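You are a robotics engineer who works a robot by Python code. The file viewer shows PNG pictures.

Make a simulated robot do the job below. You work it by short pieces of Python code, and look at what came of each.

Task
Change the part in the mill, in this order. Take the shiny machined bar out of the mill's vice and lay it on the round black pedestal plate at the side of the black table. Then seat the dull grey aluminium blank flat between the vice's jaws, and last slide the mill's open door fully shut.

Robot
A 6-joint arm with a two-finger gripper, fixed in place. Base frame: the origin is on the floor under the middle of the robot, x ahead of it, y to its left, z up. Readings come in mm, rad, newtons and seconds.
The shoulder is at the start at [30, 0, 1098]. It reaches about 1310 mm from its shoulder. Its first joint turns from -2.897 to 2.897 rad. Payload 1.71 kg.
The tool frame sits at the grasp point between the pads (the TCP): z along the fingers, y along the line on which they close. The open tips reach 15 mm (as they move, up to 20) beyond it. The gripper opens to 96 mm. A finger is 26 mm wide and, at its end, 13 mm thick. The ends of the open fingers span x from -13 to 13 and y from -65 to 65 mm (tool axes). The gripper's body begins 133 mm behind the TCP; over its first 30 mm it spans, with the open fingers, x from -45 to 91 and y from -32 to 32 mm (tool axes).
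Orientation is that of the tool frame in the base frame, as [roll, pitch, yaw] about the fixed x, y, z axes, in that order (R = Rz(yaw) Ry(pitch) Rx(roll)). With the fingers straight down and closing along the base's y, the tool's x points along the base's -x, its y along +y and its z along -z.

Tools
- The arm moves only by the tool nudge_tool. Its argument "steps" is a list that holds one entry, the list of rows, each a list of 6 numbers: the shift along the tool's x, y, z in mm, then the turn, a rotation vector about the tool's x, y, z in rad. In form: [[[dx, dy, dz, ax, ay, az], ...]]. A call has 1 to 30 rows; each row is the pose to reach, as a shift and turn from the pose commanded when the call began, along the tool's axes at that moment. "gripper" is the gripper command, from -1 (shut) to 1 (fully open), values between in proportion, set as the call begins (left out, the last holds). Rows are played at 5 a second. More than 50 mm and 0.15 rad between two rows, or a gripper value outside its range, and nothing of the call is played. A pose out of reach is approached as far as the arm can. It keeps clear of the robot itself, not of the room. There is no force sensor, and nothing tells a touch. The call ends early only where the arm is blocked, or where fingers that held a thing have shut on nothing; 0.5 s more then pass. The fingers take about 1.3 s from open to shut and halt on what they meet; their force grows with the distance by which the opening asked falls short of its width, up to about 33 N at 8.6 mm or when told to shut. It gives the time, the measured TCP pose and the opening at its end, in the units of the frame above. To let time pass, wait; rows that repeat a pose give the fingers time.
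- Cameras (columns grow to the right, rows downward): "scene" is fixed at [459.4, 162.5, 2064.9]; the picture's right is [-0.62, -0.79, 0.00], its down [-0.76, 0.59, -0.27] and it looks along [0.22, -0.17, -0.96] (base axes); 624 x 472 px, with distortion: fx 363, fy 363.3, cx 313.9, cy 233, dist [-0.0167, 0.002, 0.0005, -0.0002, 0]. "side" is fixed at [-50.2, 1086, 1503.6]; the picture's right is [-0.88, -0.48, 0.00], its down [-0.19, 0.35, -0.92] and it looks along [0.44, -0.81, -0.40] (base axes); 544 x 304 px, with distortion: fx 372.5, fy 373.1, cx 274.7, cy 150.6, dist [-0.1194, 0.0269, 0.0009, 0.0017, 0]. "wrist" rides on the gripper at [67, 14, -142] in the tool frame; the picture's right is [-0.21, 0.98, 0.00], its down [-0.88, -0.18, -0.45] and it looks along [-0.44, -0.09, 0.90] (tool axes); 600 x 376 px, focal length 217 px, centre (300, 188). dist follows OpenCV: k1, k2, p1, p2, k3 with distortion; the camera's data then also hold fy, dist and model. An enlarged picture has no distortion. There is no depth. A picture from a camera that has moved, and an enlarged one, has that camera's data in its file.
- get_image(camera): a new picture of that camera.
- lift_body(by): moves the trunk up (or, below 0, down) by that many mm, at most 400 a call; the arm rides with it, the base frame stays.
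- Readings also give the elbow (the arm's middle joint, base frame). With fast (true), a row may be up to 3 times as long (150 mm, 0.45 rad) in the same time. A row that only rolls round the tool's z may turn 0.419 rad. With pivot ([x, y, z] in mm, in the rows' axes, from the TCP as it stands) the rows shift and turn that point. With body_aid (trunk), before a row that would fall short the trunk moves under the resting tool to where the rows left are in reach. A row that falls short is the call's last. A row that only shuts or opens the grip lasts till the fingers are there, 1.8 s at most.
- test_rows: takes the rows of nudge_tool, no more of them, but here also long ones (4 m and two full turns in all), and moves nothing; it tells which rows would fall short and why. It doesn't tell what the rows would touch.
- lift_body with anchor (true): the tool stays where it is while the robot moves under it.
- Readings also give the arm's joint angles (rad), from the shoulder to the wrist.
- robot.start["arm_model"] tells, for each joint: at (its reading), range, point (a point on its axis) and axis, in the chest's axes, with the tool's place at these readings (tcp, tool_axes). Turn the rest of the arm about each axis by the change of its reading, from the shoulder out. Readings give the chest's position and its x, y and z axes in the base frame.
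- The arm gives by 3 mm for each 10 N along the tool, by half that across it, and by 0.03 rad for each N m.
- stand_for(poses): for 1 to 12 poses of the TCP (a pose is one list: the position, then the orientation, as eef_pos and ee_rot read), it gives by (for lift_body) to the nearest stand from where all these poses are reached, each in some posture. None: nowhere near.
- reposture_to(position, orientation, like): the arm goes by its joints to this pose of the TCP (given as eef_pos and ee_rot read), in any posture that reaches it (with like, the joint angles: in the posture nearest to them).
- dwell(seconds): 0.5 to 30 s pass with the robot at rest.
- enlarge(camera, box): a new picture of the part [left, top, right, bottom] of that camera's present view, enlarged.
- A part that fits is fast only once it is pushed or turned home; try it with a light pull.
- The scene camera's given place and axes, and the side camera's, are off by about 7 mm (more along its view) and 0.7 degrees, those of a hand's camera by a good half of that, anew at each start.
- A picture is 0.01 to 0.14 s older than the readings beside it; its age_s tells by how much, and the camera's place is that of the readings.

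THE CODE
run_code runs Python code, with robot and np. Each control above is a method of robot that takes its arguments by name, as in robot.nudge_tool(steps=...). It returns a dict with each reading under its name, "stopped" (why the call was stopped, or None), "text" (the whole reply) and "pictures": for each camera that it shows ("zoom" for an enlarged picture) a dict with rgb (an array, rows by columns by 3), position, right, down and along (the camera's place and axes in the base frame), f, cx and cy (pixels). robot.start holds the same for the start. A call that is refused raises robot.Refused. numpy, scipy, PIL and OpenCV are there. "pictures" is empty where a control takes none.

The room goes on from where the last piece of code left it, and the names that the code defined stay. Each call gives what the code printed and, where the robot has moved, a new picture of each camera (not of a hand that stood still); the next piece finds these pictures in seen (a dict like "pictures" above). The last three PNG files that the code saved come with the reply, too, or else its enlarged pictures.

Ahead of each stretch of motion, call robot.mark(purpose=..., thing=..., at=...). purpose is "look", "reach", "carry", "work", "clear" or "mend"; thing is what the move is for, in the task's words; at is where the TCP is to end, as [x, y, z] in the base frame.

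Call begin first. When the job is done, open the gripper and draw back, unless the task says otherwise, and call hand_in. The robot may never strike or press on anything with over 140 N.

Request:
begin()

```text
The code runs in /workdir/runs/start0.
clock: 0.0
eef_pos: [559.3, -232.8, 1259.1]
ee_rot: [-3.141, -0.001, -3.141]
finger_gap: 96.2
joint angles: [0.431, 0.005, 0.0, 1.738, 0.005, 1.557, -0.431]
elbow: [33.0, 1.0, 1594.1]
trunk travel left (down, up): [-265.0, 125.0]
chest position: [17.1, -0.2, 1096.4]
chest axes: [[0.9999, 0.0002, -0.0156], [-0.0002, 1.0, 0.0], [0.0156, 0.0, 0.9999]]
at 0 s; pictures: scene, wrist, side
```

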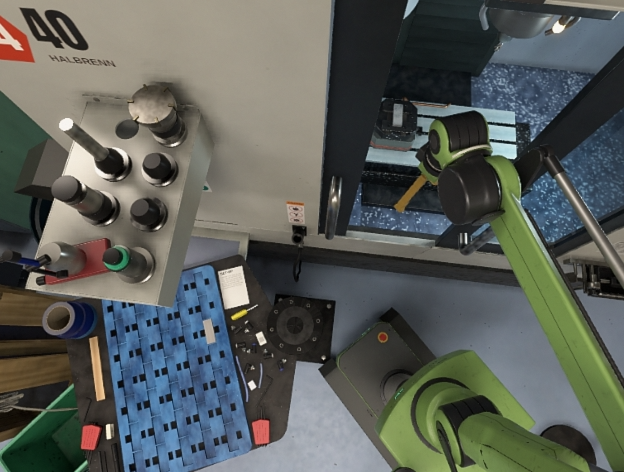

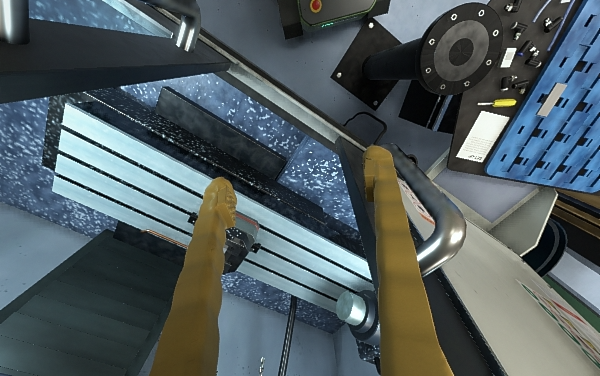

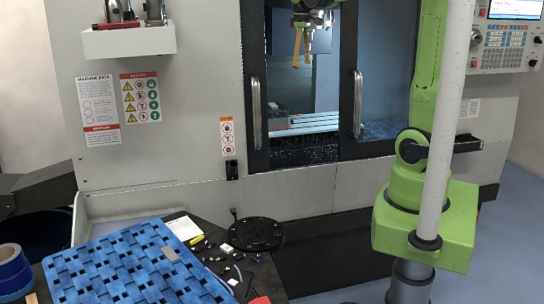

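```python
import json
s=robot.start
print(s.keys())
print(s['arm_model'])
for k,v in s['pictures'].items():
    print(k,{a:b for a,b in v.items() if a!='rgb'})
from PIL import Image
def zoom(cam,box,name):
    r=robot.enlarge(camera=cam,box=box)
    p=r['pictures']['zoom']
    Image.fromarray(p['rgb']).save(name+'.png')
    print(name,p['rgb'].shape,{a:b for a,b in p.items() if a!='rgb'})
    return p
z1=zoom('scene',[350,75,460,165],'z1')
z2=zoom('side',[230,60,380,180],'z2')
z3=zoom('wrist',[170,180,300,290],'z3')
```

```text
dict_keys(['stopped', 'text', 'clock', 'eef_pos', 'ee_rot', 'finger_gap', 'joint angles', 'elbow', 'trunk travel left (down, up)', 'chest position', 'chest axes', 'pictures', 'arm_model'])
{'at': [0.4311, 0.00593, 0.0, 1.73765, 0.00541, 1.55736, -0.43127], 'range': [[-2.86234, 2.86234], [-0.90757, 1.46608], [0.0, 0.0], [0.48869, 2.9147], [-2.86234, 2.86234], [-2.00713, 2.00713], [-3.00197, 3.00197]], 'point': [[15.6, 0.0, -177.4], [12.8, 0.0, 0.6], [11.3, -0.4, 150.4], [7.7, -1.2, 499.8], [421.7, -191.2, 429.7], [512.5, -232.9, 431.1], [514.5, -233.0, 366.1]], 'axis': [[0.0156, 0.0, -0.9999], [0.0, 0.0, 0.0], [0.0, 0.0, 0.0], [0.0, 0.0, 0.0], [0.9084, -0.4179, 0.0142], [0.4178, 0.9085, 0.012], [0.0302, -0.0007, -0.9996]], 'slides': [False, False, False, False, False, False, False], 'tcp': [520.1, -233.1, 179.2], 'tool_axes': [[-0.9996, 0.0, -0.0302], [0.0, 1.0, -0.0007], [0.0302, -0.0007, -0.9996]]}
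scene {'position': array([ 459.4,  162.5, 2064.9]), 'right': array([-0.6173, -0.7867,  0.    ]), 'down': array([-0.7567,  0.5938, -0.2736]), 'along': array([ 0.2152, -0.1689, -0.9619]), 'f': 363.0, 'cx': 313.9, 'cy': 233.0, 'fy': 363.3, 'dist': array([-0.0167,  0.002 ,  0.0005, -0.0002,  0.    ]), 'model': 'radial', 'age_s': 0.118}
wrist {'position': array([ 493.2, -218.4, 1401.8]), 'right': array([ 0.2069,  0.9784, -0.0019]), 'down': array([ 0.8769, -0.1846,  0.4438]), 'along': array([ 0.4338, -0.0935, -0.8961]), 'f': 217.1, 'cx': 300.0, 'cy': 188.0, 'age_s': 0.024}
side {'position': array([ -50.2, 1086. , 1503.6]), 'right': array([-0.8785, -0.4777,  0.    ]), 'down': array([-0.1902,  0.3498, -0.9173]), 'along': array([ 0.4382, -0.8059, -0.3981]), 'f': 372.5, 'cx': 274.7, 'cy': 150.6, 'fy': 373.1, 'dist': array([-0.1194,  0.0269,  0.0009,  0.0017,  0.    ]), 'model': 'radial', 'age_s': 0.106}
z1 (471, 624, 3) {'position': array([ 459.4,  162.5, 2064.9]), 'right': array([-0.6173, -0.7867,  0.    ]), 'down': array([-0.7567,  0.5938, -0.2736]), 'along': array([ 0.2152, -0.1689, -0.9619]), 'f': 1881.3, 'cx': -162.9, 'cy': 823.6, 'age_s': 0.118}
z2 (307, 544, 3) {'position': array([ -50.2, 1086. , 1503.6]), 'right': array([-0.8785, -0.4777,  0.    ]), 'down': array([-0.1902,  0.3498, -0.9173]), 'along': array([ 0.4382, -0.8059, -0.3981]), 'f': 941.3, 'cx': 193.8, 'cy': 232.3, 'age_s': 0.106}
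z3 (376, 600, 3) {'position': array([ 493.2, -218.4, 1401.8]), 'right': array([ 0.2069,  0.9784, -0.0019]), 'down': array([ 0.8769, -0.1846,  0.4438]), 'along': array([ 0.4338, -0.0935, -0.8961]), 'f': 742.2, 'cx': 522.2, 'cy': 27.3, 'age_s': 0.024}
at 0 s; pictures: z1.png, z2.png, z3.png
```

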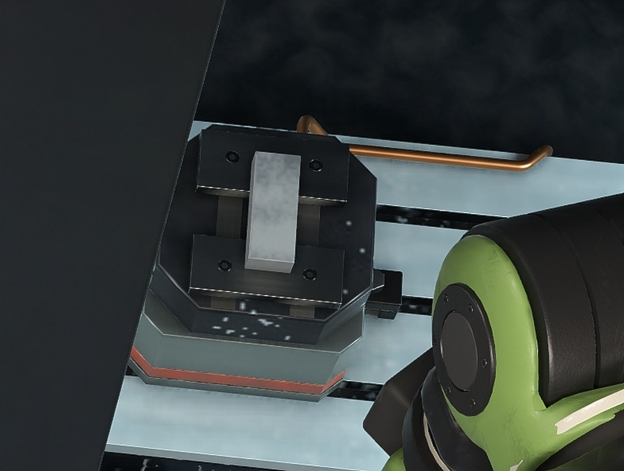

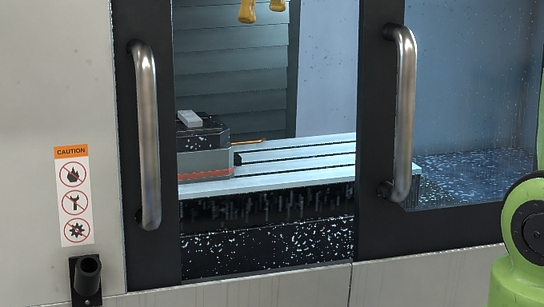

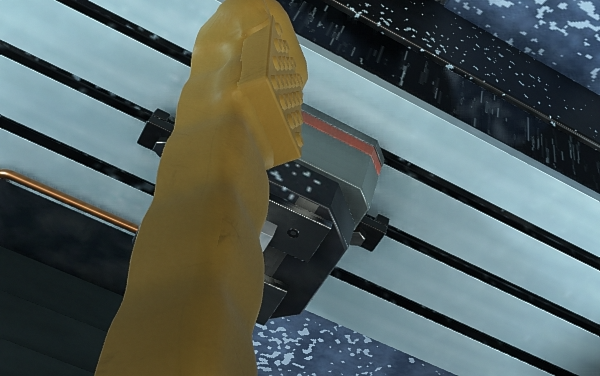

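```python
zs_bar=zoom('side',[255,95,305,125],'zs_bar')
zc_tab=zoom('scene',[185,280,345,380],'zc_tab')
zs_tab=zoom('side',[140,205,300,290],'zs_tab')
```

```text
zs_bar (307, 544, 3) {'position': array([ -50.2, 1086. , 1503.6]), 'right': array([-0.8785, -0.4777,  0.    ]), 'down': array([-0.1902,  0.3498, -0.9173]), 'along': array([ 0.4382, -0.8059, -0.3981]), 'f': 3798.6, 'cx': 217.7, 'cy': 567.8, 'age_s': 0.106}
zc_tab (471, 624, 3) {'position': array([ 459.4,  162.5, 2064.9]), 'right': array([-0.6173, -0.7867,  0.    ]), 'down': array([-0.7567,  0.5938, -0.2736]), 'along': array([ 0.2152, -0.1689, -0.9619]), 'f': 1410.4, 'cx': 502.7, 'cy': -142.1, 'age_s': 0.118}
zs_tab (307, 544, 3) {'position': array([ -50.2, 1086. , 1503.6]), 'right': array([-0.8785, -0.4777,  0.    ]), 'down': array([-0.1902,  0.3498, -0.9173]), 'along': array([ 0.4382, -0.8059, -0.3981]), 'f': 1227.4, 'cx': 459.3, 'cy': -173.1, 'age_s': 0.106}
at 0 s; pictures: zs_bar.png, zc_tab.png, zs_tab.png
```

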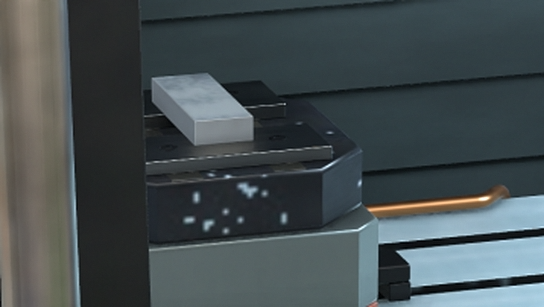

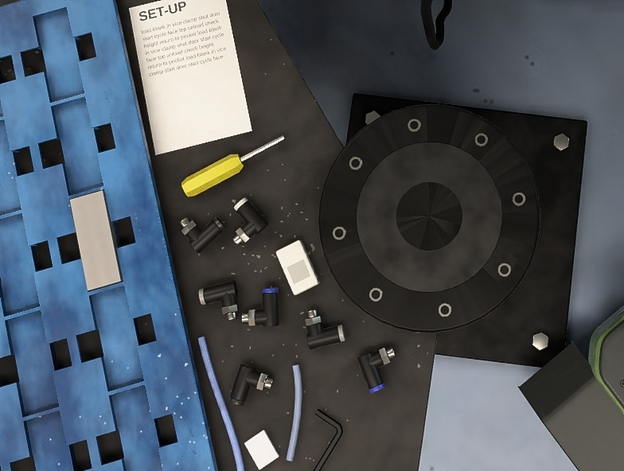

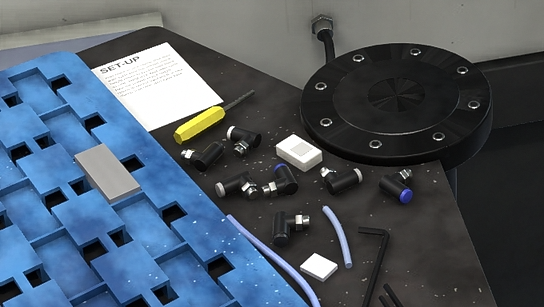

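```python
import cv2
from scipy.spatial.transform import Rotation as Rot
np.set_printoptions(precision=3,suppress=True,linewidth=150)
def ray(p,uv):
    u,v=uv
    if 'dist' in p:
        K=np.array([[p['f'],0,p['cx']],[0,p['fy'],p['cy']],[0,0,1.]])
        x,y=cv2.undistortPoints(np.array([[[u,v]]],float),K,np.array(p['dist']))[0,0]
    else:
        x,y=(u-p['cx'])/p['f'],(v-p['cy'])/p['f']
    d=p['right']*x+p['down']*y+p['along']
    return np.array(p['position'],float),d/np.linalg.norm(d)
def tri(*obs):
    A=np.zeros((3,3));b=np.zeros(3);rs=[]
    for p,uv in obs:
        o,d=ray(p,uv);M=np.eye(3)-np.outer(d,d);A+=M;b+=M@o;rs.append((o,M))
    X=np.linalg.solve(A,b)
    return X,[round(float(np.linalg.norm(M@(X-o))),1) for o,M in rs]
def onz(p,uv,z):
    o,d=ray(p,uv);return o+d*(z-o[2])/d[2]
def proj(p,X):
    X=np.atleast_2d(X)-p['position']
    c=np.stack([X@p['right'],X@p['down'],X@p['along']],1)
    if 'dist' in p:
        K=np.array([[p['f'],0,p['cx']],[0,p['fy'],p['cy']],[0,0,1.]])
        return cv2.projectPoints(c,np.zeros(3),np.zeros(3),K,np.array(p['dist']))[0][:,0]
    return np.stack([p['cx']+p['f']*c[:,0]/c[:,2],p['cy']+p['f']*c[:,1]/c[:,2]],1)
print('bar')
for a,b in [((255,152),(152,77)),((301,155),(207,73)),((294,262),(253,117)),((247,258),(195,121))]:
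    print(tri((z1,a),(zs_bar,b)))
print('blank')
for a,b in [((70,197),(74,156)),((104,191),(103,144)),((120,284),(139,187)),((87,290),(108,198))]:
    print(tri((zc_tab,a),(zs_tab,b)))
print('ped',tri((zc_tab,(429,215)),(zs_tab,(396,95))))
zw_ped=zoom('wrist',[400,0,600,130],'zw_ped')
zc_door=zoom('scene',[290,140,490,280],'zc_door')
zs_all=zoom('side',[200,0,480,200],'zs_all')
```

```text
bar
(array([ 894.453, -554.834,  957.868]), [12.3, 12.3])
(array([ 874.475, -578.548,  956.521]), [11.7, 11.7])
(array([ 815.698, -519.107,  956.852]), [11.5, 11.5])
(array([ 836.425, -495.81 ,  958.182]), [12.1, 12.1])
blank
(array([736.022, 431.534, 750.074]), [9.9, 9.9])
(array([722.293, 405.105, 750.838]), [8.7, 8.7])
(array([645.908, 438.513, 753.499]), [8.4, 8.4])
(array([659.61 , 464.07 , 754.405]), [8.5, 8.5])
ped (array([523.698, 187.189, 737.281]), [8.8, 8.8])
zw_ped (376, 600, 3) {'position': array([ 493.2, -218.4, 1401.8]), 'right': array([ 0.207,  0.978, -0.002]), 'down': array([ 0.877, -0.185,  0.444]), 'along': array([ 0.434, -0.093, -0.896]), 'f': 628.0, 'cx': -267.7, 'cy': 543.8, 'age_s': 0.024}
zc_door (471, 624, 3) {'position': array([ 459.4,  162.5, 2064.9]), 'right': array([-0.617, -0.787,  0.   ]), 'down': array([-0.757,  0.594, -0.274]), 'along': array([ 0.215, -0.169, -0.962]), 'f': 1126.9, 'cx': 74.1, 'cy': 307.4, 'age_s': 0.118}
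zs_all (307, 544, 3) {'position': array([ -50.2, 1086. , 1503.6]), 'right': array([-0.878, -0.478,  0.   ]), 'down': array([-0.19 ,  0.35 , -0.917]), 'along': array([ 0.438, -0.806, -0.398]), 'f': 544.7, 'cx': 169.7, 'cy': 232.5, 'age_s': 0.106}
at 0 s; pictures: zw_ped.png, zc_door.png, zs_all.png
```

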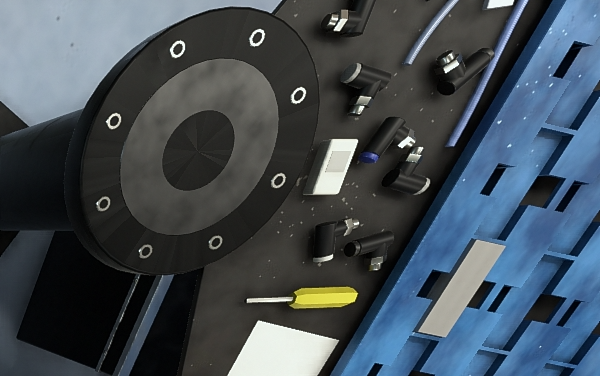

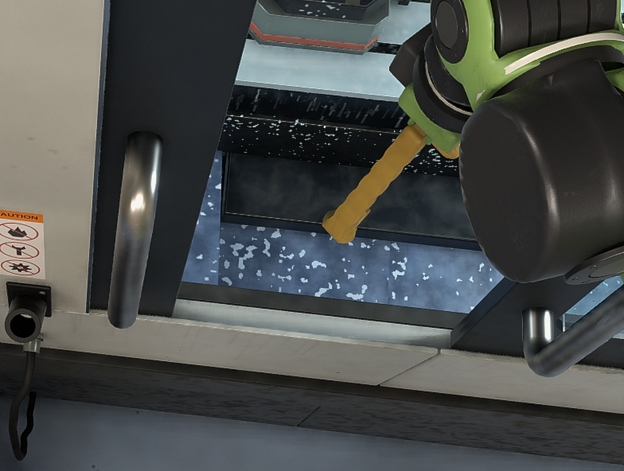

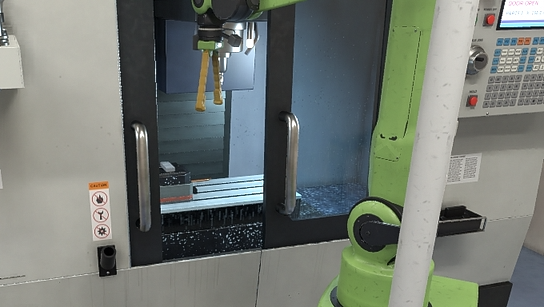

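```python
zc_f=zoom('scene',[380,150,460,220],'zc_f')
zs_f=zoom('side',[270,10,350,80],'zs_f')
zw_d=zoom('wrist',[300,110,500,300],'zw_d')
```

```text
zc_f (471, 624, 3) {'position': array([ 459.4,  162.5, 2064.9]), 'right': array([-0.617, -0.787,  0.   ]), 'down': array([-0.757,  0.594, -0.274]), 'along': array([ 0.215, -0.169, -0.962]), 'f': 2434.4, 'cx': -401.6, 'cy': 558.4, 'age_s': 0.118}
zs_f (307, 544, 3) {'position': array([ -50.2, 1086. , 1503.6]), 'right': array([-0.878, -0.478,  0.   ]), 'down': array([-0.19 ,  0.35 , -0.917]), 'along': array([ 0.438, -0.806, -0.398]), 'f': 1572.6, 'cx': 120.0, 'cy': 606.0, 'age_s': 0.106}
zw_d (376, 600, 3) {'position': array([ 493.2, -218.4, 1401.8]), 'right': array([ 0.207,  0.978, -0.002]), 'down': array([ 0.877, -0.185,  0.444]), 'along': array([ 0.434, -0.093, -0.896]), 'f': 429.7, 'cx': 102.1, 'cy': 154.4, 'age_s': 0.024}
at 0 s; pictures: zc_f.png, zs_f.png, zw_d.png
```

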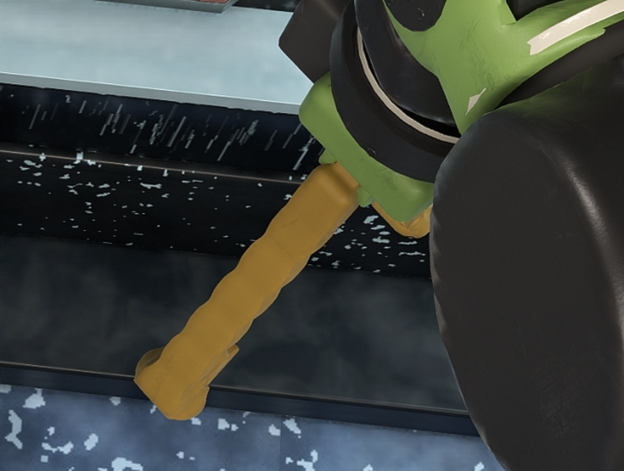

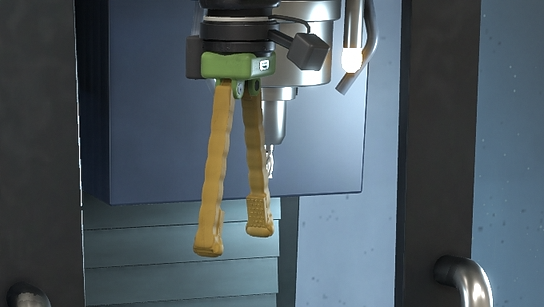

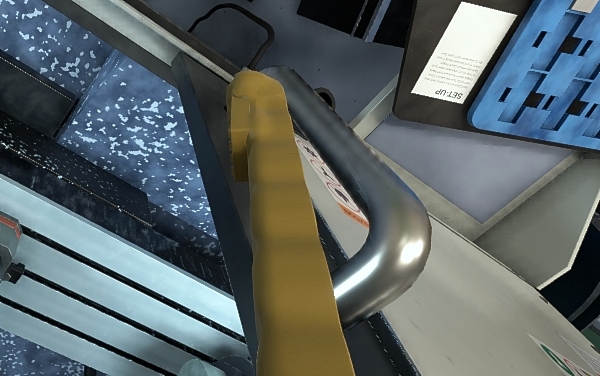

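```python
zw_r=zoom('wrist',[0,0,300,160],'zw_r')
zs_h=zoom('side',[215,65,305,185],'zs_h')
zc_top=zoom('scene',[320,0,624,240],'zc_top')
```

```text
zw_r (376, 600, 3) {'position': array([ 493.2, -218.4, 1401.8]), 'right': array([ 0.207,  0.978, -0.002]), 'down': array([ 0.877, -0.185,  0.444]), 'along': array([ 0.434, -0.093, -0.896]), 'f': 434.3, 'cx': 600.0, 'cy': 376.0, 'age_s': 0.024}
zs_h (307, 544, 3) {'position': array([ -50.2, 1086. , 1503.6]), 'right': array([-0.878, -0.478,  0.   ]), 'down': array([-0.19 ,  0.35 , -0.917]), 'along': array([ 0.438, -0.806, -0.398]), 'f': 946.9, 'cx': 309.8, 'cy': 219.4, 'age_s': 0.106}
zc_top (471, 624, 3) {'position': array([ 459.4,  162.5, 2064.9]), 'right': array([-0.617, -0.787,  0.   ]), 'down': array([-0.757,  0.594, -0.274]), 'along': array([ 0.215, -0.169, -0.962]), 'f': 700.2, 'cx': 1.3, 'cy': 457.6, 'age_s': 0.118}
at 0 s; pictures: zw_r.png, zs_h.png, zc_top.png
```

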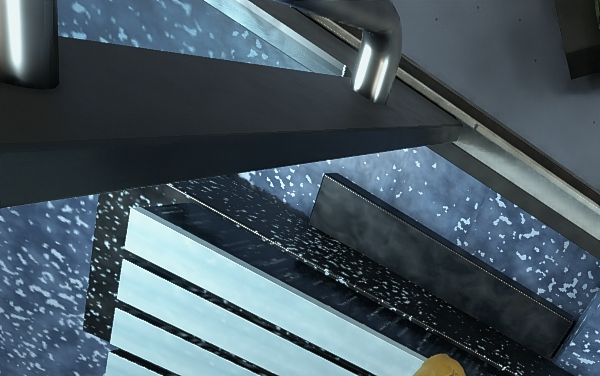

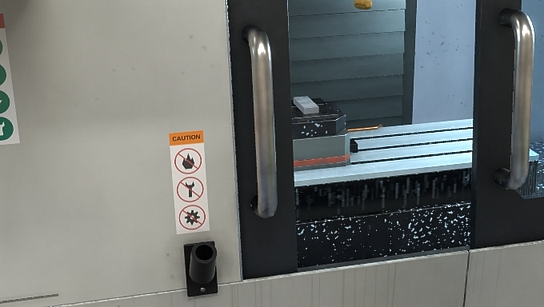

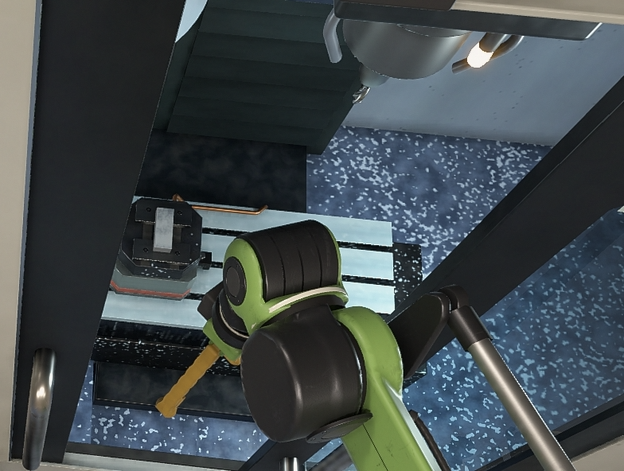

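```python
pc=[(414,125),(481,139),(519,199),(504,270),(445,310),(376,294),(339,233),(356,163)]
for a in pc:
    X=onz(zc_tab,a,737)
    print(a,X,proj(zs_tab,X),proj(zw_ped,X))
for X in [[736,431,750],[722,405,750],[646,438,753],[659,464,754]]:
    print(proj(zw_ped,X))
T=np.array([559.3,-232.8,1259.1])
for sy in (1,-1):
    X=T+[0,sy*57,-15]
    print(sy,proj(zc_f,X),proj(zs_f,X),proj(s['pictures']['wrist'],X))
```

```text
(414, 125) [604.435 153.368 737.   ] [[340.933  57.514]] [[132.276 269.472]]
(481, 139) [555.924 112.269 737.   ] [[398.335  50.832]] [[ 90.596 224.424]]
(519, 199) [491.77  118.089 737.   ] [[446.542  69.597]] [[100.187 144.47 ]]
(504, 270) [451.158 167.439 737.   ] [[457.703 104.883]] [[161.554  76.198]]
(445, 310) [456.738 230.344 737.   ] [[422.386 137.028]] [[237.511  65.345]]
(376, 294) [505.943 270.834 737.   ] [[358.359 144.765]] [[277.835 120.798]]
(339, 233) [569.262 265.599 737.   ] [[308.287 122.799]] [[260.284 201.868]]
(356, 163) [609.887 216.312 737.   ] [[303.485  86.   ]] [[199.622 260.787]]
[[418.398 347.777]]
[[393.926 339.123]]
[[455.381 249.114]]
[[482.549 257.787]]
1 [[171.756 412.852]] [[196.309 244.084]] [[372.785 161.991]]
-1 [[405.339 230.311]] [[249.468 224.167]] [[231.328 189.421]]
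at 0 s; pictures: none, as the robot has not moved
```

```python
from scipy.optimize import least_squares
Rtool=lambda e: Rot.from_euler('xyz',e).as_matrix()
for p in (z1,zc_tab,zc_door,zc_f,zc_top): p['cam']='scene'
for p in (z2,zs_bar,zs_tab,zs_all,zs_f,zs_h): p['cam']='side'
for p in (z3,zw_ped,zw_d,zw_r): p['cam']='wrist'
for k in s['pictures']: s['pictures'][k]['cam']=k
CAMS=['scene','side','wrist']
def corr(p,par):
    i=CAMS.index(p['cam']); d=par[6*i:6*i+6]
    B=np.stack([p['right'],p['down'],p['along']],1)
    q=dict(p); q['position']=p['position']+B@d[:3]
    B2=B@Rot.from_rotvec(d[3:]).as_matrix()
    q['right'],q['down'],q['along']=B2.T
    return q
F={}
ps=[(358,58),(416,53),(462,70),(474,103),(438,135),(376,143),(326,122),(320,87)]
pw=[(145,251),(103,204),(114,121),(177,48),(256,37),(298,95),(278,181),(215,242)]
for i in range(8): F['bolt%d'%i]=[(zc_tab,pc[i]),(zs_tab,ps[i]),(zw_ped,pw[i])]
F['ped']=[(zc_tab,(429,215)),(zs_tab,(396,95)),(zw_ped,(198,151))]
for i,(a,b,c) in enumerate([((70,197),(74,156),(445,337)),((104,191),(103,144),(418,331)),((120,284),(139,187),(476,239)),((87,290),(108,198),(505,245))]):
    F['blank%d'%i]=[(zc_tab,a),(zs_tab,b),(zw_ped,c)]
for i,(a,b) in enumerate([((255,152),(152,77)),((301,155),(207,73)),((294,262),(253,117)),((247,258),(195,121))]):
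    F['bar%d'%i]=[(z1,a),(zs_bar,b)]
F['jawscrewL']=[(z1,(225,265)),(z3,(293,232))]
F['doorR_bot']=[(zc_door,(449,347)),(zs_h,(470,249)),(zw_r,(463,125))]
F['paper1']=[(zc_tab,(251,131)),(zs_tab,(224,101)),(zw_ped,(258,320))]
F['paper2']=[(zc_tab,(156,154)),(zs_tab,(149,131)),(zw_ped,(339,339))]
known={'tipL':(T+[0,57,-15],[(zc_f,(172,405)),(zs_f,(208,254))],4.),'tipR':(T+[0,-57,-15],[(zs_f,(260,235))],4.)}
def bundle(F,known,verbose=True):
    names=list(F)
    X0=np.array([tri(*F[n])[0] for n in names])
    def res(v):
        par=v[:18];X=v[18:].reshape(-1,3);r=[]
        for i,(sp,sr) in enumerate([(5,.008),(5,.008),(2.7,.0045)]):
            r+=list(par[6*i:6*i+3]/np.array([sp,sp,sp*1.5]))+list(par[6*i+3:6*i+6]/sr)
        for n,x in zip(names,X):
            for p,uv in F[n]:
                r+=list((proj(corr(p,par),x)[0]-uv)/1.2)
        for n,(x,ob,sg) in known.items():
            for p,uv in ob:
                r+=list((proj(corr(p,par),x)[0]-uv)/(sg*p['f']/np.linalg.norm(x-p['position'])))
        return np.array(r)
    o=least_squares(res,np.r_[np.zeros(18),X0.ravel()],x_scale=np.r_[np.tile([1,1,1,.001,.001,.001],3),np.ones(X0.size)])
    par=o.x[:18];X=dict(zip(names,o.x[18:].reshape(-1,3)))
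    if verbose:
        print(par.reshape(3,6),o.cost)
        for n in names: print(n,X[n],[np.round(proj(corr(p,par),X[n])[0]-uv,1) for p,uv in F[n]])
    return par,X
par,XX=bundle(F,known)
```

```text
[[ 0.181  0.002  4.348 -0.006  0.005  0.002]
 [ 1.239 -1.235 -6.891  0.006 -0.008 -0.001]
 [ 1.101  0.689  8.16  -0.002 -0.001  0.003]] 25.955679886476876
bolt0 [594.052 152.711 749.441] [array([-0. , -0.2]), array([0.1, 0.1]), array([ 0.1, -0.1])]
bolt1 [545.696 112.544 748.65 ] [array([0. , 0.4]), array([-1. , -0.5]), array([-0.6, -0.5])]
bolt2 [483.057 118.491 750.054] [array([-0.5, -0.2]), array([ 0.2, -0.1]), array([-0.2, -0.3])]
bolt3 [442.611 166.434 751.058] [array([ 0.6, -0.4]), array([0.1, 0.5]), array([0.6, 0.3])]
bolt4 [448.638 228.942 750.534] [array([ 0. , -0.4]), array([0.7, 0.3]), array([0.5, 0.3])]
bolt5 [496.904 268.987 750.531] [array([0.1, 0.2]), array([-0.3, -0.1]), array([-0.1, -0.1])]
bolt6 [559.831 263.718 749.518] [array([-0.3, -0.2]), array([-0.2, -0.1]), array([-0.2, -0.4])]
bolt7 [599.895 215.557 748.655] [array([-0.8,  0.2]), array([ 0.6, -0.2]), array([-0.3, -0. ])]
ped [521.569 191.14  750.268] [array([-0.2,  0.6]), array([ 0.1, -0.3]), array([-0.3,  0.3])]
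blank0 [732.027 434.453 760.702] [array([-0.5,  1.7]), array([-0.1, -0.9]), array([-0.9,  0.5])]
blank1 [719.474 407.596 760.622] [array([-1.6, -0.1]), array([ 0.9, -0.4]), array([-0.6, -0.6])]
blank2 [644.818 439.558 760.095] [array([-0.2, -1.8]), array([0.6, 0.9]), array([ 0.7, -0.7])]
blank3 [657.03  465.551 761.719] [array([-0.1, -0.1]), array([1.3, 0.8]), array([0.7, 1.2])]
bar0 [ 884.643 -532.168  979.551] [array([0.2, 0.1]), array([-0.2, -0. ])]
bar1 [ 864.954 -554.99   978.648] [array([-0.6, -0.2]), array([0.5, 0. ])]
bar2 [ 807.693 -498.077  978.035] [array([0.2, 0.1]), array([-0.2,  0. ])]
bar3 [ 828.119 -475.587  978.947] [array([0.9, 0.3]), array([-0.7, -0. ])]
jawscrewL [ 838.566 -468.609  964.634] [array([-0.2,  0.2]), array([-0.3,  0.1])]
doorR_bot [ 428.603 -367.376  806.994] [array([ 0.2, -0.8]), array([ 2.7, -0.2]), array([1.5, 0.6])]
paper1 [683.703 273.546 737.933] [array([ 0.6, -0.2]), array([-0.5,  0.2]), array([ 0.3, -0.1])]
paper2 [718.512 352.931 740.518] [array([2.5, 0.7]), array([-3.2, -0.7]), array([-0.2, -0.4])]
at 0 s; pictures: none, as the robot has not moved
```

```python
C=lambda p: corr(p,par)
D=np.array([1,-1,0])/2**.5; L=np.array([1,1,0])/2**.5; Z=np.array([0,0,1.])
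ml=lambda X: np.array([X@D,X@L,X[2]])
W0=s['pictures']['wrist']
X,e=tri((C(zc_top),(356,99)),(C(zs_f),(269,177)),(C(W0),(262,357)));print('tooltip',X,ml(X),e)
X,e=tri((C(zc_top),(479,58)),(C(zs_f),(351,63)));print('lamp',X,ml(X),e)
X,e=tri((C(zc_top),(455,68)),(C(zs_f),(340,90)));print('nozzle',X,ml(X),e)
X,e=tri((C(zc_door),(171,317)),(C(zs_h),(297,272)));print('doorL bot',X,ml(X),e)
X,e=tri((C(zc_door),(88,312)),(C(zs_h),(243,280)));print('wall bot',X,ml(X),e)
X,e=tri((C(zc_door),(441,350)),(C(zs_h),(469,251)));print('seam',X,ml(X),e)
X,e=tri((C(zc_door),(146,138)),(C(zs_h),(250,33)));print('handleL top mount',X,ml(X),e)
X,e=tri((C(zc_door),(539,313)),(C(zs_h),(501,177)),(C(zw_r),(370,95)));print('handleR bot mount',X,ml(X),e)
for n in ['bar0','bar1','bar2','bar3','ped','blank0','blank2']: print(n,ml(XX[n]))
zs_h2=zoom('side',[235,70,285,110],'zs_h2'); zs_h2['cam']='side'
zs_h3=zoom('side',[235,125,285,180],'zs_h3'); zs_h3['cam']='side'
zc_h=zoom('scene',[305,165,375,250],'zc_h'); zc_h['cam']='scene'
```

```text
tooltip [ 640.94  -382.086 1352.307] [ 723.389  183.038 1352.307] [143.6, 80.4, 111.1]
lamp [ 646.534 -730.551 1370.436] [ 973.746  -59.409 1370.436] [0.9, 0.9]
nozzle [ 662.083 -735.929 1339.121] [ 988.544  -52.217 1339.121] [0.5, 0.5]
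doorL bot [ 652.741 -138.641  807.754] [559.592 363.524 807.754] [0.4, 0.4]
wall bot [715.233 -67.576 809.194] [553.529 457.963 809.194] [0.8, 0.8]
seam [ 431.32  -356.978  806.603] [557.411  52.568 806.603] [0.2, 0.2]
handleL top mount [ 723.24  -124.931 1202.766] [ 599.747  423.068 1202.766] [1.0, 1.0]
handleR bot mount [ 401.341 -411.597  931.94 ] [574.834  -7.252 931.94 ] [1.8, 0.4, 1.4]
bar0 [1001.837  249.237  979.551]
bar1 [1004.052  219.178  978.648]
bar2 [923.319 218.932 978.035]
bar3 [921.859 249.278 978.947]
ped [233.648 503.961 750.268]
blank0 [210.416 824.826 760.702]
blank2 [145.141 766.769 760.095]
zs_h2 (307, 544, 3) {'position': array([ -50.2, 1086. , 1503.6]), 'right': array([-0.878, -0.478,  0.   ]), 'down': array([-0.19 ,  0.35 , -0.917]), 'along': array([ 0.438, -0.806, -0.398]), 'f': 2825.9, 'cx': 384.5, 'cy': 614.9, 'age_s': 0.106}
zs_h3 (307, 544, 3) {'position': array([ -50.2, 1086. , 1503.6]), 'right': array([-0.878, -0.478,  0.   ]), 'down': array([-0.19 ,  0.35 , -0.917]), 'along': array([ 0.438, -0.806, -0.398]), 'f': 2078.2, 'cx': 354.2, 'cy': 143.0, 'age_s': 0.106}
zc_h (471, 624, 3) {'position': array([ 459.4,  162.5, 2064.9]), 'right': array([-0.617, -0.787,  0.   ]), 'down': array([-0.757,  0.594, -0.274]), 'along': array([ 0.215, -0.169, -0.962]), 'f': 2011.6, 'cx': 166.9, 'cy': 376.8, 'age_s': 0.118}
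at 0 s; pictures: zs_h2.png, zs_h3.png, zc_h.png
```

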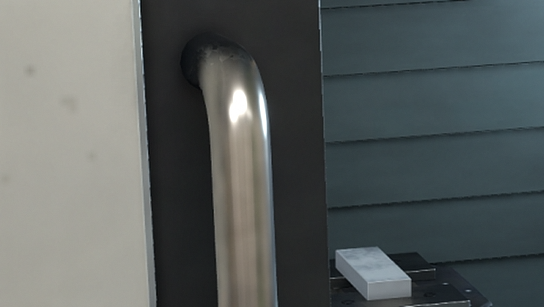

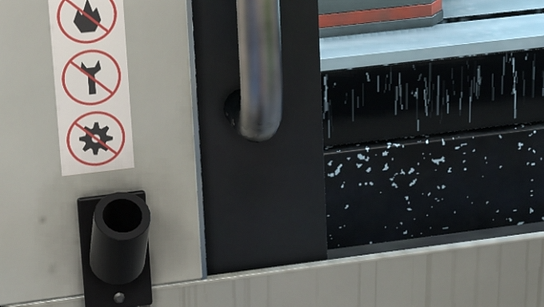

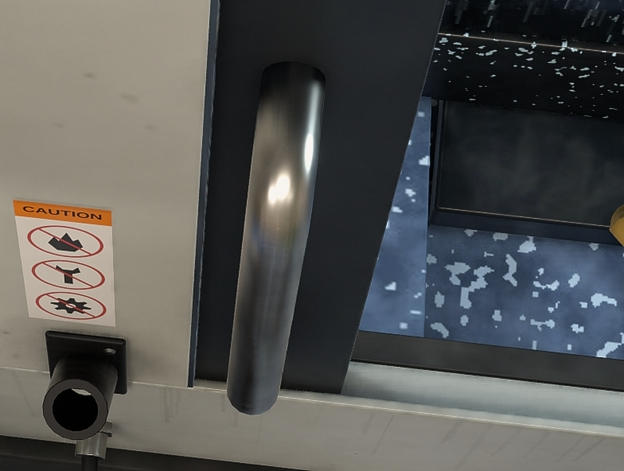

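```python
ob=[(C(zc_top),(356,99)),(C(zs_f),(269,177)),(C(W0),(262,357))]
for i,j in [(0,1),(0,2),(1,2)]:
    X,e=tri(ob[i],ob[j]);print(i,j,ml(X),e)
print(W0['position'],W0['cam'],{k:v['cam'] for k,v in s['pictures'].items()})
def vline(obs):
    # vertical line from rays
    A=[];b=[]
    for p,uv in obs:
        o,d=ray(p,uv);n=np.array([-d[1],d[0]]);n/=np.linalg.norm(n);A.append(n);b.append(n@o[:2])
    x=np.linalg.lstsq(np.array(A),np.array(b),rcond=None)[0]
    return np.r_[x,0],np.array(A)@x-b
X,e=vline([(C(zs_h2),(241,200)),(C(zs_h2),(246,300)),(C(zs_h3),(259,50)),(C(zc_h),(273,250)),(C(zc_h),(255,380)),(C(zw_d),(350,160))]);print('handle',X,ml(X),e)
HX=X
for p,uv in [(zs_h2,(237,95)),(zs_h3,(260,120)),(zc_h,(283,185)),(zc_h,(252,395))]:
    o,d=ray(C(p),uv);t=(HX[:2]-o[:2])@d[:2]/(d[:2]@d[:2]);print(ml(o+t*d),t, 61*t/2825.9, 68*t/2011.6)
X,e=vline([(C(zs_h2),(321,20)),(C(zs_h2),(329,290)),(C(zs_h3),(327,250)),(C(zc_h),(446,5)),(C(zc_h),(343,390))]);print('door edge',ml(X),e)
X,e=tri((C(zc_h),(293,76)),(C(zs_h2),(207,60)));print('mount',ml(X),e)
zs_sp=zoom('side',[250,0,380,70],'zs_sp'); zs_sp['cam']='side'
zc_b=zoom('scene',[378,95,422,135],'zc_b'); zc_b['cam']='scene'
zc_bl=zoom('scene',[188,312,232,350],'zc_bl'); zc_bl['cam']='scene'
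```

```text
0 1 [1025.879   20.599 1237.09 ] [2.0, 2.0]
0 2 [ 690.846  205.559 1421.235] [119.0, 119.0]
1 2 [ 562.26   214.456 1333.953] [31.0, 31.0]
[ 493.2 -218.4 1401.8] wrist {'scene': 'scene', 'wrist': 'wrist', 'side': 'side'}
handle [671.896 -75.165   0.   ] [528.252 421.952   0.   ] [-1.95  -0.59   1.889 -0.754  1.4   -0.098]
[ 528.864  424.609 1199.455] 1407.3893740665117 30.379968087355252 47.57530196685365
[527.908 420.481 940.74 ] 1485.6187324937118 32.06863041229924 50.21976228354166
[ 528.311  423.077 1244.682] 875.6635028301357 18.90211036223443 29.600874026868777
[528.182 420.785 895.571] 1207.65836758647 26.0685659162655 40.82360757401072
door edge [553.055 369.934   0.   ] [-5.251 -2.695  4.803 -3.198  6.338]
mount [ 598.876  423.409 1202.298] [0.3, 0.3]
zs_sp (307, 544, 3) {'position': array([ -50.2, 1086. , 1503.6]), 'right': array([-0.878, -0.478,  0.   ]), 'down': array([-0.19 ,  0.35 , -0.917]), 'along': array([ 0.438, -0.806, -0.398]), 'f': 1516.3, 'cx': 103.3, 'cy': 633.7, 'age_s': 0.106}
zc_b (471, 624, 3) {'position': array([ 459.4,  162.5, 2064.9]), 'right': array([-0.617, -0.787,  0.   ]), 'down': array([-0.757,  0.594, -0.274]), 'along': array([ 0.215, -0.169, -0.962]), 'f': 4233.9, 'cx': -695.8, 'cy': 1615.7, 'age_s': 0.118}
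zc_bl (471, 624, 3) {'position': array([ 459.4,  162.5, 2064.9]), 'right': array([-0.617, -0.787,  0.   ]), 'down': array([-0.757,  0.594, -0.274]), 'along': array([ 0.215, -0.169, -0.962]), 'f': 4482.4, 'cx': 1597.9, 'cy': -976.3, 'age_s': 0.118}
at 0 s; pictures: zs_sp.png, zc_b.png, zc_bl.png
```

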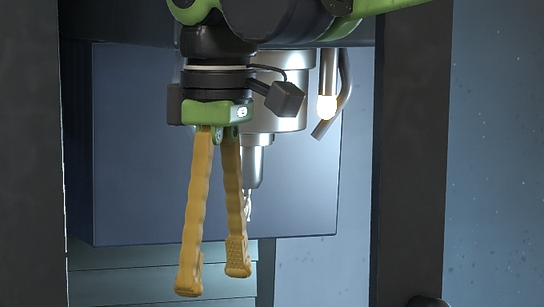

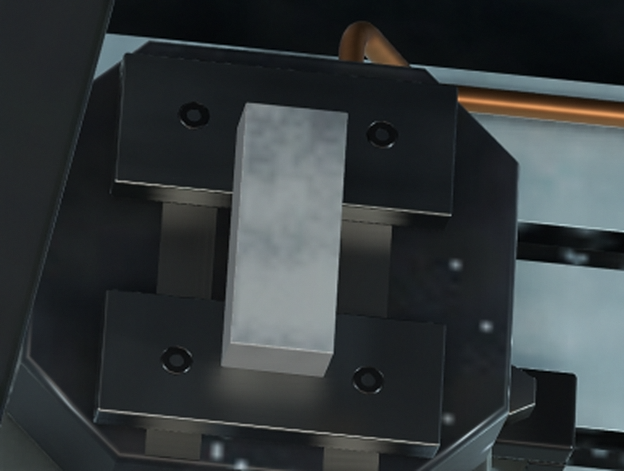

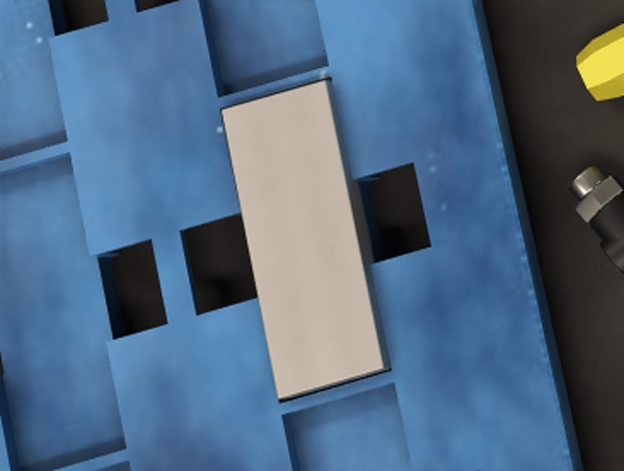

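```python
for uv in [(245,103),(348,113),(333,352),(231,344)]: print('bar',ml(onz(C(zc_b),uv,978.8)))
for uv in [(124,55),(456,87),(451,214),(115,180),(106,290),(445,324),(439,444),(98,408),(194,114),(381,134),(176,359),(367,380),(222,366),(327,375)]: print('jaw',ml(onz(C(zc_b),uv,966)))
for uv in [(221,110),(326,80),(386,369),(279,400)]: print('blank',onz(C(zc_bl),uv,760.7))
for z in (1400,1450,1500,1550):
    print(z,ml(onz(C(zc_top),(335,17),z)),ml(onz(C(zc_top),(587,39),z)))
def ond(p,uv,dd):
    o,d=ray(p,uv);return o+d*(dd-o@D)/(d@D)
for uv in [(290,48),(75,40),(370,48),(280,130)]:
    print(uv,[ml(ond(C(zs_sp),uv,dd)) for dd in (880,960,1026)])
# linkage
for z in (1600,1650,1700,1750):
    X=onz(C(zc_top),(455,300),z)-[32.7,0,0]; a=-0.431
    print(z,X[0]*np.cos(a)+X[1]*np.sin(a),-X[0]*np.sin(a)+X[1]*np.cos(a))
print(robot.stand_for(poses=[[846,-515,980,-3.141,0,3.141-0.785],[846,-515,1080,-3.141,0,3.141-0.785],[521,191,765,-3.141,0,3.141],[688,437,770,-3.141,0,3.141-0.4],[450,-50,1000,-3.141,0,3.141-0.4]])['text'])
```

```text
bar [1002.807  249.164  978.8  ]
bar [1003.052  218.811  978.8  ]
bar [922.754 219.04  978.8  ]
bar [921.843 248.546 978.8  ]
jaw [1024.388  283.855  966.   ]
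jaw [1025.245  184.593  966.   ]
jaw [981.621 184.135 966.   ]
jaw [981.224 283.704 966.   ]
jaw [943.845 283.889 966.   ]
jaw [944.422 184.231 966.   ]
jaw [904.525 184.177 966.   ]
jaw [904.459 283.604 966.   ]
jaw [1006.571  261.796  966.   ]
jaw [1006.394  206.066  966.   ]
jaw [923.349 261.996 966.   ]
jaw [923.087 206.064 966.   ]
jaw [922.643 248.474 966.   ]
jaw [923.341 217.776 966.   ]
blank [731.209 434.935 760.7  ]
blank [719.759 407.134 760.7  ]
blank [644.453 437.828 760.7  ]
blank [655.972 465.698 760.7  ]
1400 [ 981.264  127.792 1400.   ] [ 984.533 -167.686 1400.   ]
1450 [ 922.984  151.397 1450.   ] [ 926.006 -121.721 1450.   ]
1500 [ 864.705  175.001 1500.   ] [ 867.479  -75.756 1500.   ]
1550 [ 806.426  198.606 1550.   ] [ 808.952  -29.791 1550.   ]
(290, 48) [array([ 880.   ,   30.796, 1444.383]), array([ 960.   ,   -2.452, 1441.396]), array([1026.   ,  -29.881, 1438.931])]
(75, 40) [array([ 880.   ,  279.706, 1455.375]), array([ 960.   ,  258.246, 1452.907]), array([1026.   ,  240.541, 1450.872])]
(370, 48) [array([ 880.   ,  -66.921, 1443.218]), array([ 960.   , -104.796, 1440.175]), array([1026.   , -136.043, 1437.665])]
(280, 130) [array([ 880.   ,   38.764, 1357.23 ]), array([ 960.   ,    5.893, 1350.115]), array([1026.   ,  -21.225, 1344.245])]
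1600 483.61436947071985 -56.89315782085714
1650 465.95568446605336 -15.398425135238853
1700 448.29699946138686 26.096307550379493
1750 430.6383144567204 67.5910402359978
by: None
at 0 s; pictures: scene, wrist, side
```

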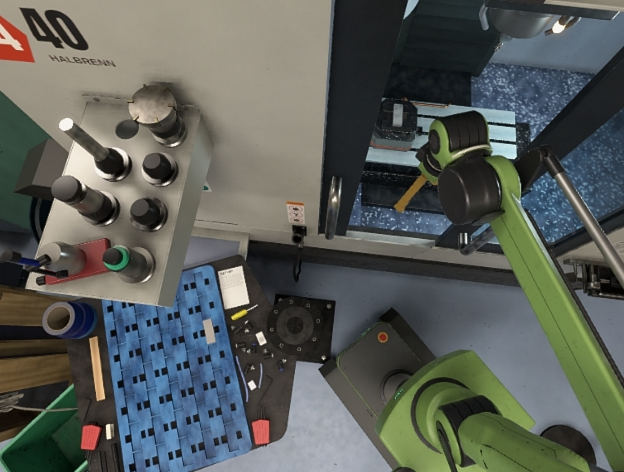

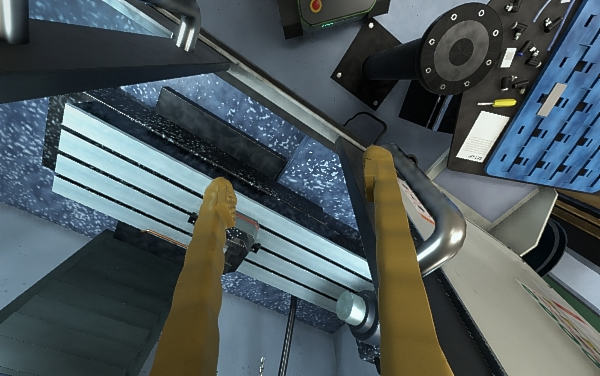

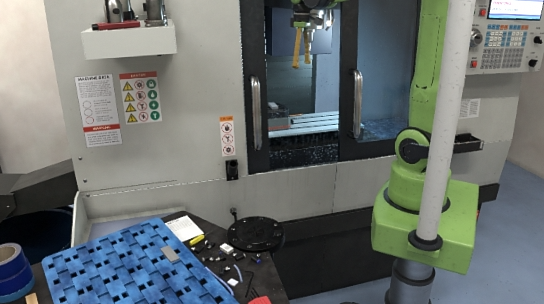

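```python
M=lambda d,l,z: D*d+L*l+Z*z
def Rdown(yaw): return Rot.from_euler('z',yaw).as_matrix()@np.diag([-1.,1,-1])
def pose6(p,R): return list(map(float,p))+list(map(float,Rot.from_matrix(R).as_euler('xyz')))
Rb=Rdown(-np.pi/4)
for nm,p,R in [('bar',M(963,234,980),Rb),('barup',M(963,234,1080),Rb),('bar90',M(963,234,975),Rdown(np.pi/4)),('bar-90',M(963,234,975),Rdown(-3*np.pi/4)),('ped',[521,191,765],Rdown(0)),('ped2',[521,191,865],Rdown(0)),('blank',[688,437,770],Rdown(-.39)),('mid',[450,-50,1000],Rdown(-.4))]:
    print(nm,robot.stand_for(poses=[pose6(p,R)])['text'])
```

```text
bar by: 0.0
barup by: 100.0
bar90 by: 0.0
bar-90 by: 0.0
ped by: -100.0
ped2 by: 0.0
blank by: 0.0
mid by: 0.0
at 0 s; pictures: scene, wrist, side
```

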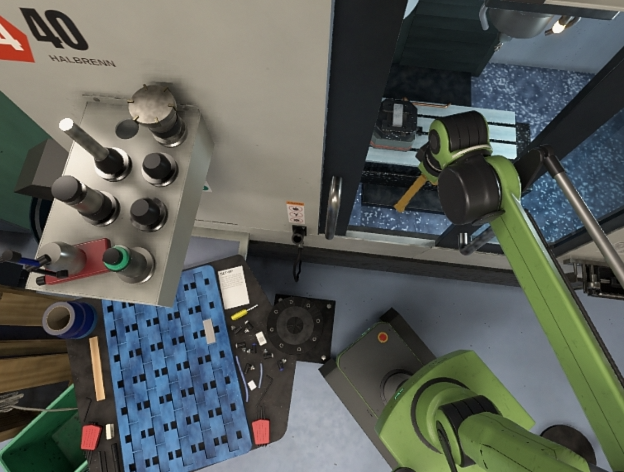

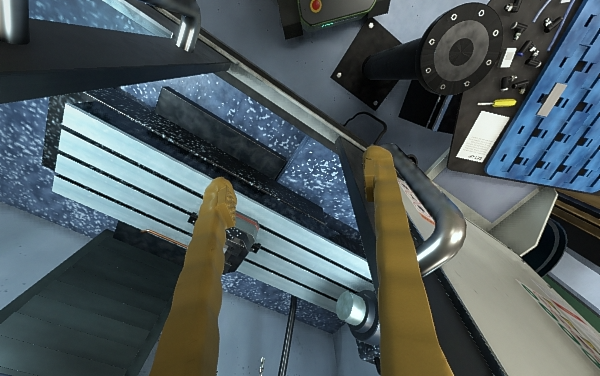

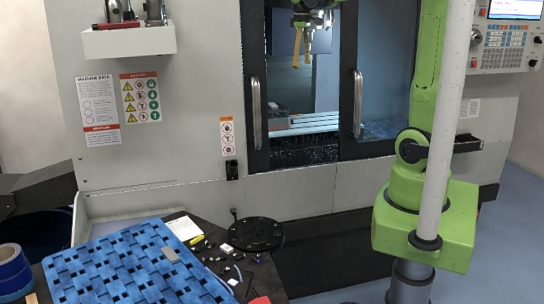

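```python
cur={'p':np.array(s['eef_pos'],float),'R':Rtool(s['ee_rot'])}
def rows_of(poses,p0=None,R0=None):
    p0=cur['p'] if p0 is None else p0; R0=cur['R'] if R0 is None else R0
    return [[float(x) for x in np.r_[R0.T@(np.array(p)-p0),Rot.from_matrix(R0.T@R).as_rotvec()]] for p,R in poses]
def test(poses):
    r=robot.test_rows(steps=[rows_of(poses)]);return r['text']
for z in (1080,1060,1040,1020,1000,975):
    print(z,test([(M(800,234,1100),Rb),(M(963,234,z),Rb)]))
for d in (900,920,940):
    print(d,test([(M(800,234,1100),Rb),(M(d,234,1060),Rb)]))
for z in (850,820,800,780,765):
    print(z,test([(np.array([480,-100,1100]),Rdown(0)),(np.array([521,191,z]),Rdown(0))]))
```

```text
1080 every row is in reach
1060 every row is in reach
1040 every row is in reach
1020 every row is in reach
1000 every row is in reach
975 every row is in reach
900 every row is in reach
920 every row is in reach
940 every row is in reach
850 would fall short: row 1, 2 (row 1: the arm would meet the robot's body; short by 162.0 mm and 0.0 rad; another posture of the arm reaches the last pose; with body_aid the robot looks for a place from which the rows are in reach)
820 would fall short: row 1, 2 (row 1: the arm would meet the robot's body; short by 162.0 mm and 0.0 rad; another posture of the arm reaches the last pose; with body_aid the robot looks for a place from which the rows are in reach)
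800 would fall short: row 1, 2 (row 1: the arm would meet the robot's body; short by 162.0 mm and 0.0 rad; another posture of the arm reaches the last pose; with body_aid the robot looks for a place from which the rows are in reach)
780 would fall short: row 1, 2 (row 1: the arm would meet the robot's body; short by 162.0 mm and 0.0 rad; another posture of the arm reaches the last pose; with body_aid the robot looks for a place from which the rows are in reach)
765 would fall short: row 1, 2 (row 1: the arm would meet the robot's body; short by 162.0 mm and 0.0 rad; the last pose is in reach with the trunk moved by -50.0 mm; with body_aid the robot looks for a place from which the rows are in reach)
at 0 s; pictures: scene, wrist, side
```

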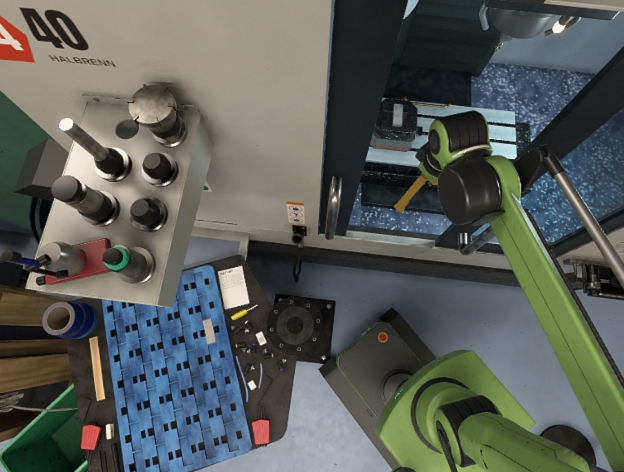

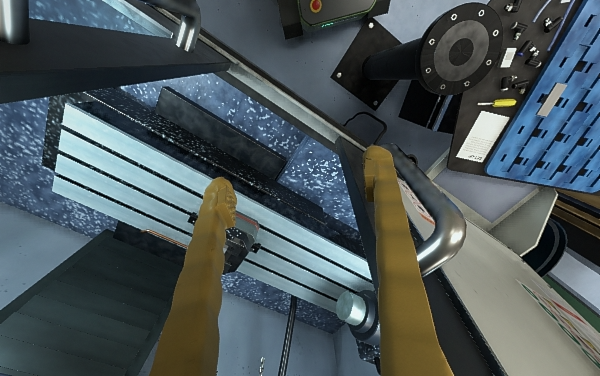

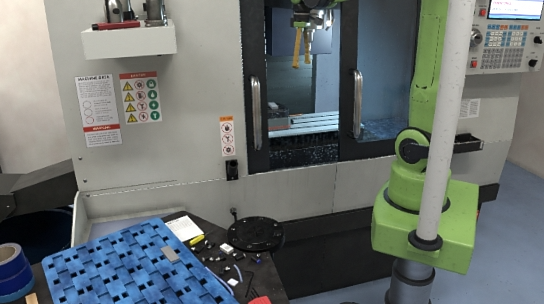

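```python
AX=np.array([32.7,0,0])
def P(r,azdeg,z):
    a=np.radians(azdeg);return AX+np.array([r*np.cos(a),r*np.sin(a),z])
import re
for az in (-35,-24,-15,-5,5,20,35):
    out=[]
    for z in (1250,1150,1050,950,850):
        R=Rdown(-.4)
        t=test([(P(620,-24,1250),R),(P(620,(az-24)/2,z),R),(P(620,az,z),R),(P(300,az,z),R)])
        m=re.search(r'\(row (\d): (.*?); short by ([\d.]+)',t)
        out.append((z,m.group(1),m.group(2)[:22],round(300+float(m.group(3)))) if m else (z,t))
    print(az,out)
```

```text
-35 [(1250, '4', 'the arm would meet the', 534), (1150, '4', 'the arm would meet the', 503), (1050, '4', 'the arm would meet the', 443), (950, '4', 'the arm would meet the', 327), (850, '4', 'joint 3 at its end (1 ', 401)]
-24 [(1250, '4', 'the arm would meet the', 547), (1150, '4', 'the arm would meet the', 516), (1050, '4', 'the arm would meet the', 453), (950, '4', 'the arm would meet the', 340), (850, '4', 'joint 3 at its end (1 ', 401)]
-15 [(1250, '4', 'the arm would meet the', 554), (1150, '4', 'the arm would meet the', 523), (1050, '4', 'the arm would meet the', 460), (950, '4', 'the arm would meet the', 348), (850, '4', 'joint 3 at its end (1 ', 400)]
-5 [(1250, 'every row is in reach'), (1150, 'every row is in reach'), (1050, 'every row is in reach'), (950, 'every row is in reach'), (850, '4', 'joint 3 at its end (1 ', 404)]
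5 [(1250, 'every row is in reach'), (1150, 'every row is in reach'), (1050, 'every row is in reach'), (950, 'every row is in reach'), (850, '4', 'joint 3 at its end (1 ', 404)]
20 [(1250, 'every row is in reach'), (1150, 'every row is in reach'), (1050, 'every row is in reach'), (950, 'every row is in reach'), (850, '4', 'joint 3 at its end (1 ', 404)]
35 [(1250, 'every row is in reach'), (1150, 'every row is in reach'), (1050, 'every row is in reach'), (950, 'every row is in reach'), (850, '4', 'joint 3 at its end (1 ', 399)]
at 0 s; pictures: scene, wrist, side
```

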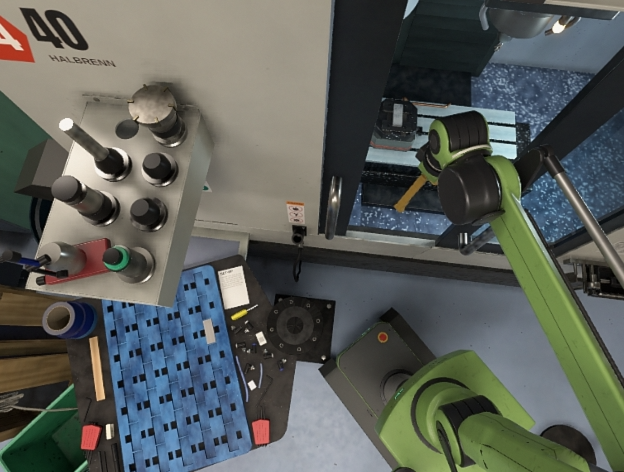

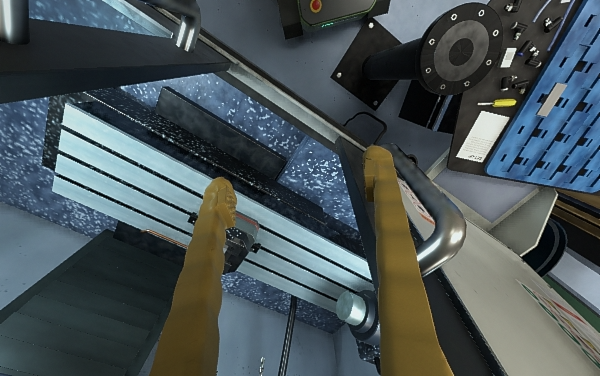

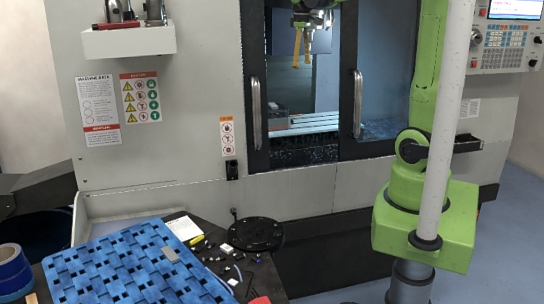

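```python
SC=C(s['pictures']['scene'])
def armc(X,a=-0.431):
    X=X-AX;return np.array([X[0]*np.cos(a)+X[1]*np.sin(a),-X[0]*np.sin(a)+X[1]*np.cos(a),X[2]])
for uv in [(490,222),(523,200),(560,370),(606,370),(455,195),(443,180),(516,170),(437,137),(483,118)]:
    print(uv,[armc(onz(SC,uv,z)) for z in (1520,1565,1595,1625)])
za=zoom('scene',[400,90,624,300],'za')
zb=zoom('side',[280,0,480,150],'zb')
```

```text
(490, 222) [array([ 419.347,   15.072, 1520.   ]), array([ 411.154,   40.903, 1565.   ]), array([ 405.692,   58.123, 1595.   ]), array([ 400.23 ,   75.344, 1625.   ])]
(523, 200) [array([ 441.584,  -50.213, 1520.   ]), array([ 431.54 ,  -18.949, 1565.   ]), array([ 424.844,    1.893, 1595.   ]), array([ 418.149,   22.736, 1625.   ])]
(560, 370) [array([ 189.766,   -3.511, 1520.   ]), array([ 200.679,   23.866, 1565.   ]), array([ 207.955,   42.118, 1595.   ]), array([ 215.23 ,   60.369, 1625.   ])]
(606, 370) [array([ 173.697,  -67.922, 1520.   ]), array([ 185.947,  -35.184, 1565.   ]), array([ 194.115,  -13.359, 1595.   ]), array([ 202.282,    8.467, 1625.   ])]
(455, 195) [array([ 475.036,   53.615, 1520.   ]), array([ 462.208,   76.239, 1565.   ]), array([ 453.657,   91.321, 1595.   ]), array([ 445.105,  106.403, 1625.   ])]
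(443, 180) [array([ 504.147,   63.855, 1520.   ]), array([ 488.897,   85.626, 1565.   ]), array([ 478.73,  100.14, 1595.  ]), array([ 468.563,  114.654, 1625.   ])]
(516, 170) [array([ 493.217,  -59.268, 1520.   ]), array([ 478.876,  -27.251, 1565.   ]), array([ 469.316,   -5.905, 1595.   ]), array([ 459.755,   15.44 , 1625.   ])]
(437, 137) [array([ 580.597,   47.895, 1520.   ]), array([ 558.984,   70.994, 1565.   ]), array([ 544.576,   86.394, 1595.   ]), array([ 530.167,  101.793, 1625.   ])]
(483, 118) [array([ 597.177,  -41.109, 1520.   ]), array([ 574.185,  -10.602, 1565.   ]), array([ 558.857,    9.735, 1595.   ]), array([ 543.528,   30.073, 1625.   ])]
za (471, 624, 3) {'position': array([ 459.4,  162.5, 2064.9]), 'right': array([-0.617, -0.787,  0.   ]), 'down': array([-0.757,  0.594, -0.274]), 'along': array([ 0.215, -0.169, -0.962]), 'f': 804.2, 'cx': -96.5, 'cy': 321.3, 'age_s': 0.118}
zb (307, 544, 3) {'position': array([ -50.2, 1086. , 1503.6]), 'right': array([-0.878, -0.478,  0.   ]), 'down': array([-0.19 ,  0.35 , -0.917]), 'along': array([ 0.438, -0.806, -0.398]), 'f': 722.4, 'cx': 56.8, 'cy': 308.3, 'age_s': 0.106}
at 0 s; pictures: za.png, zb.png
```

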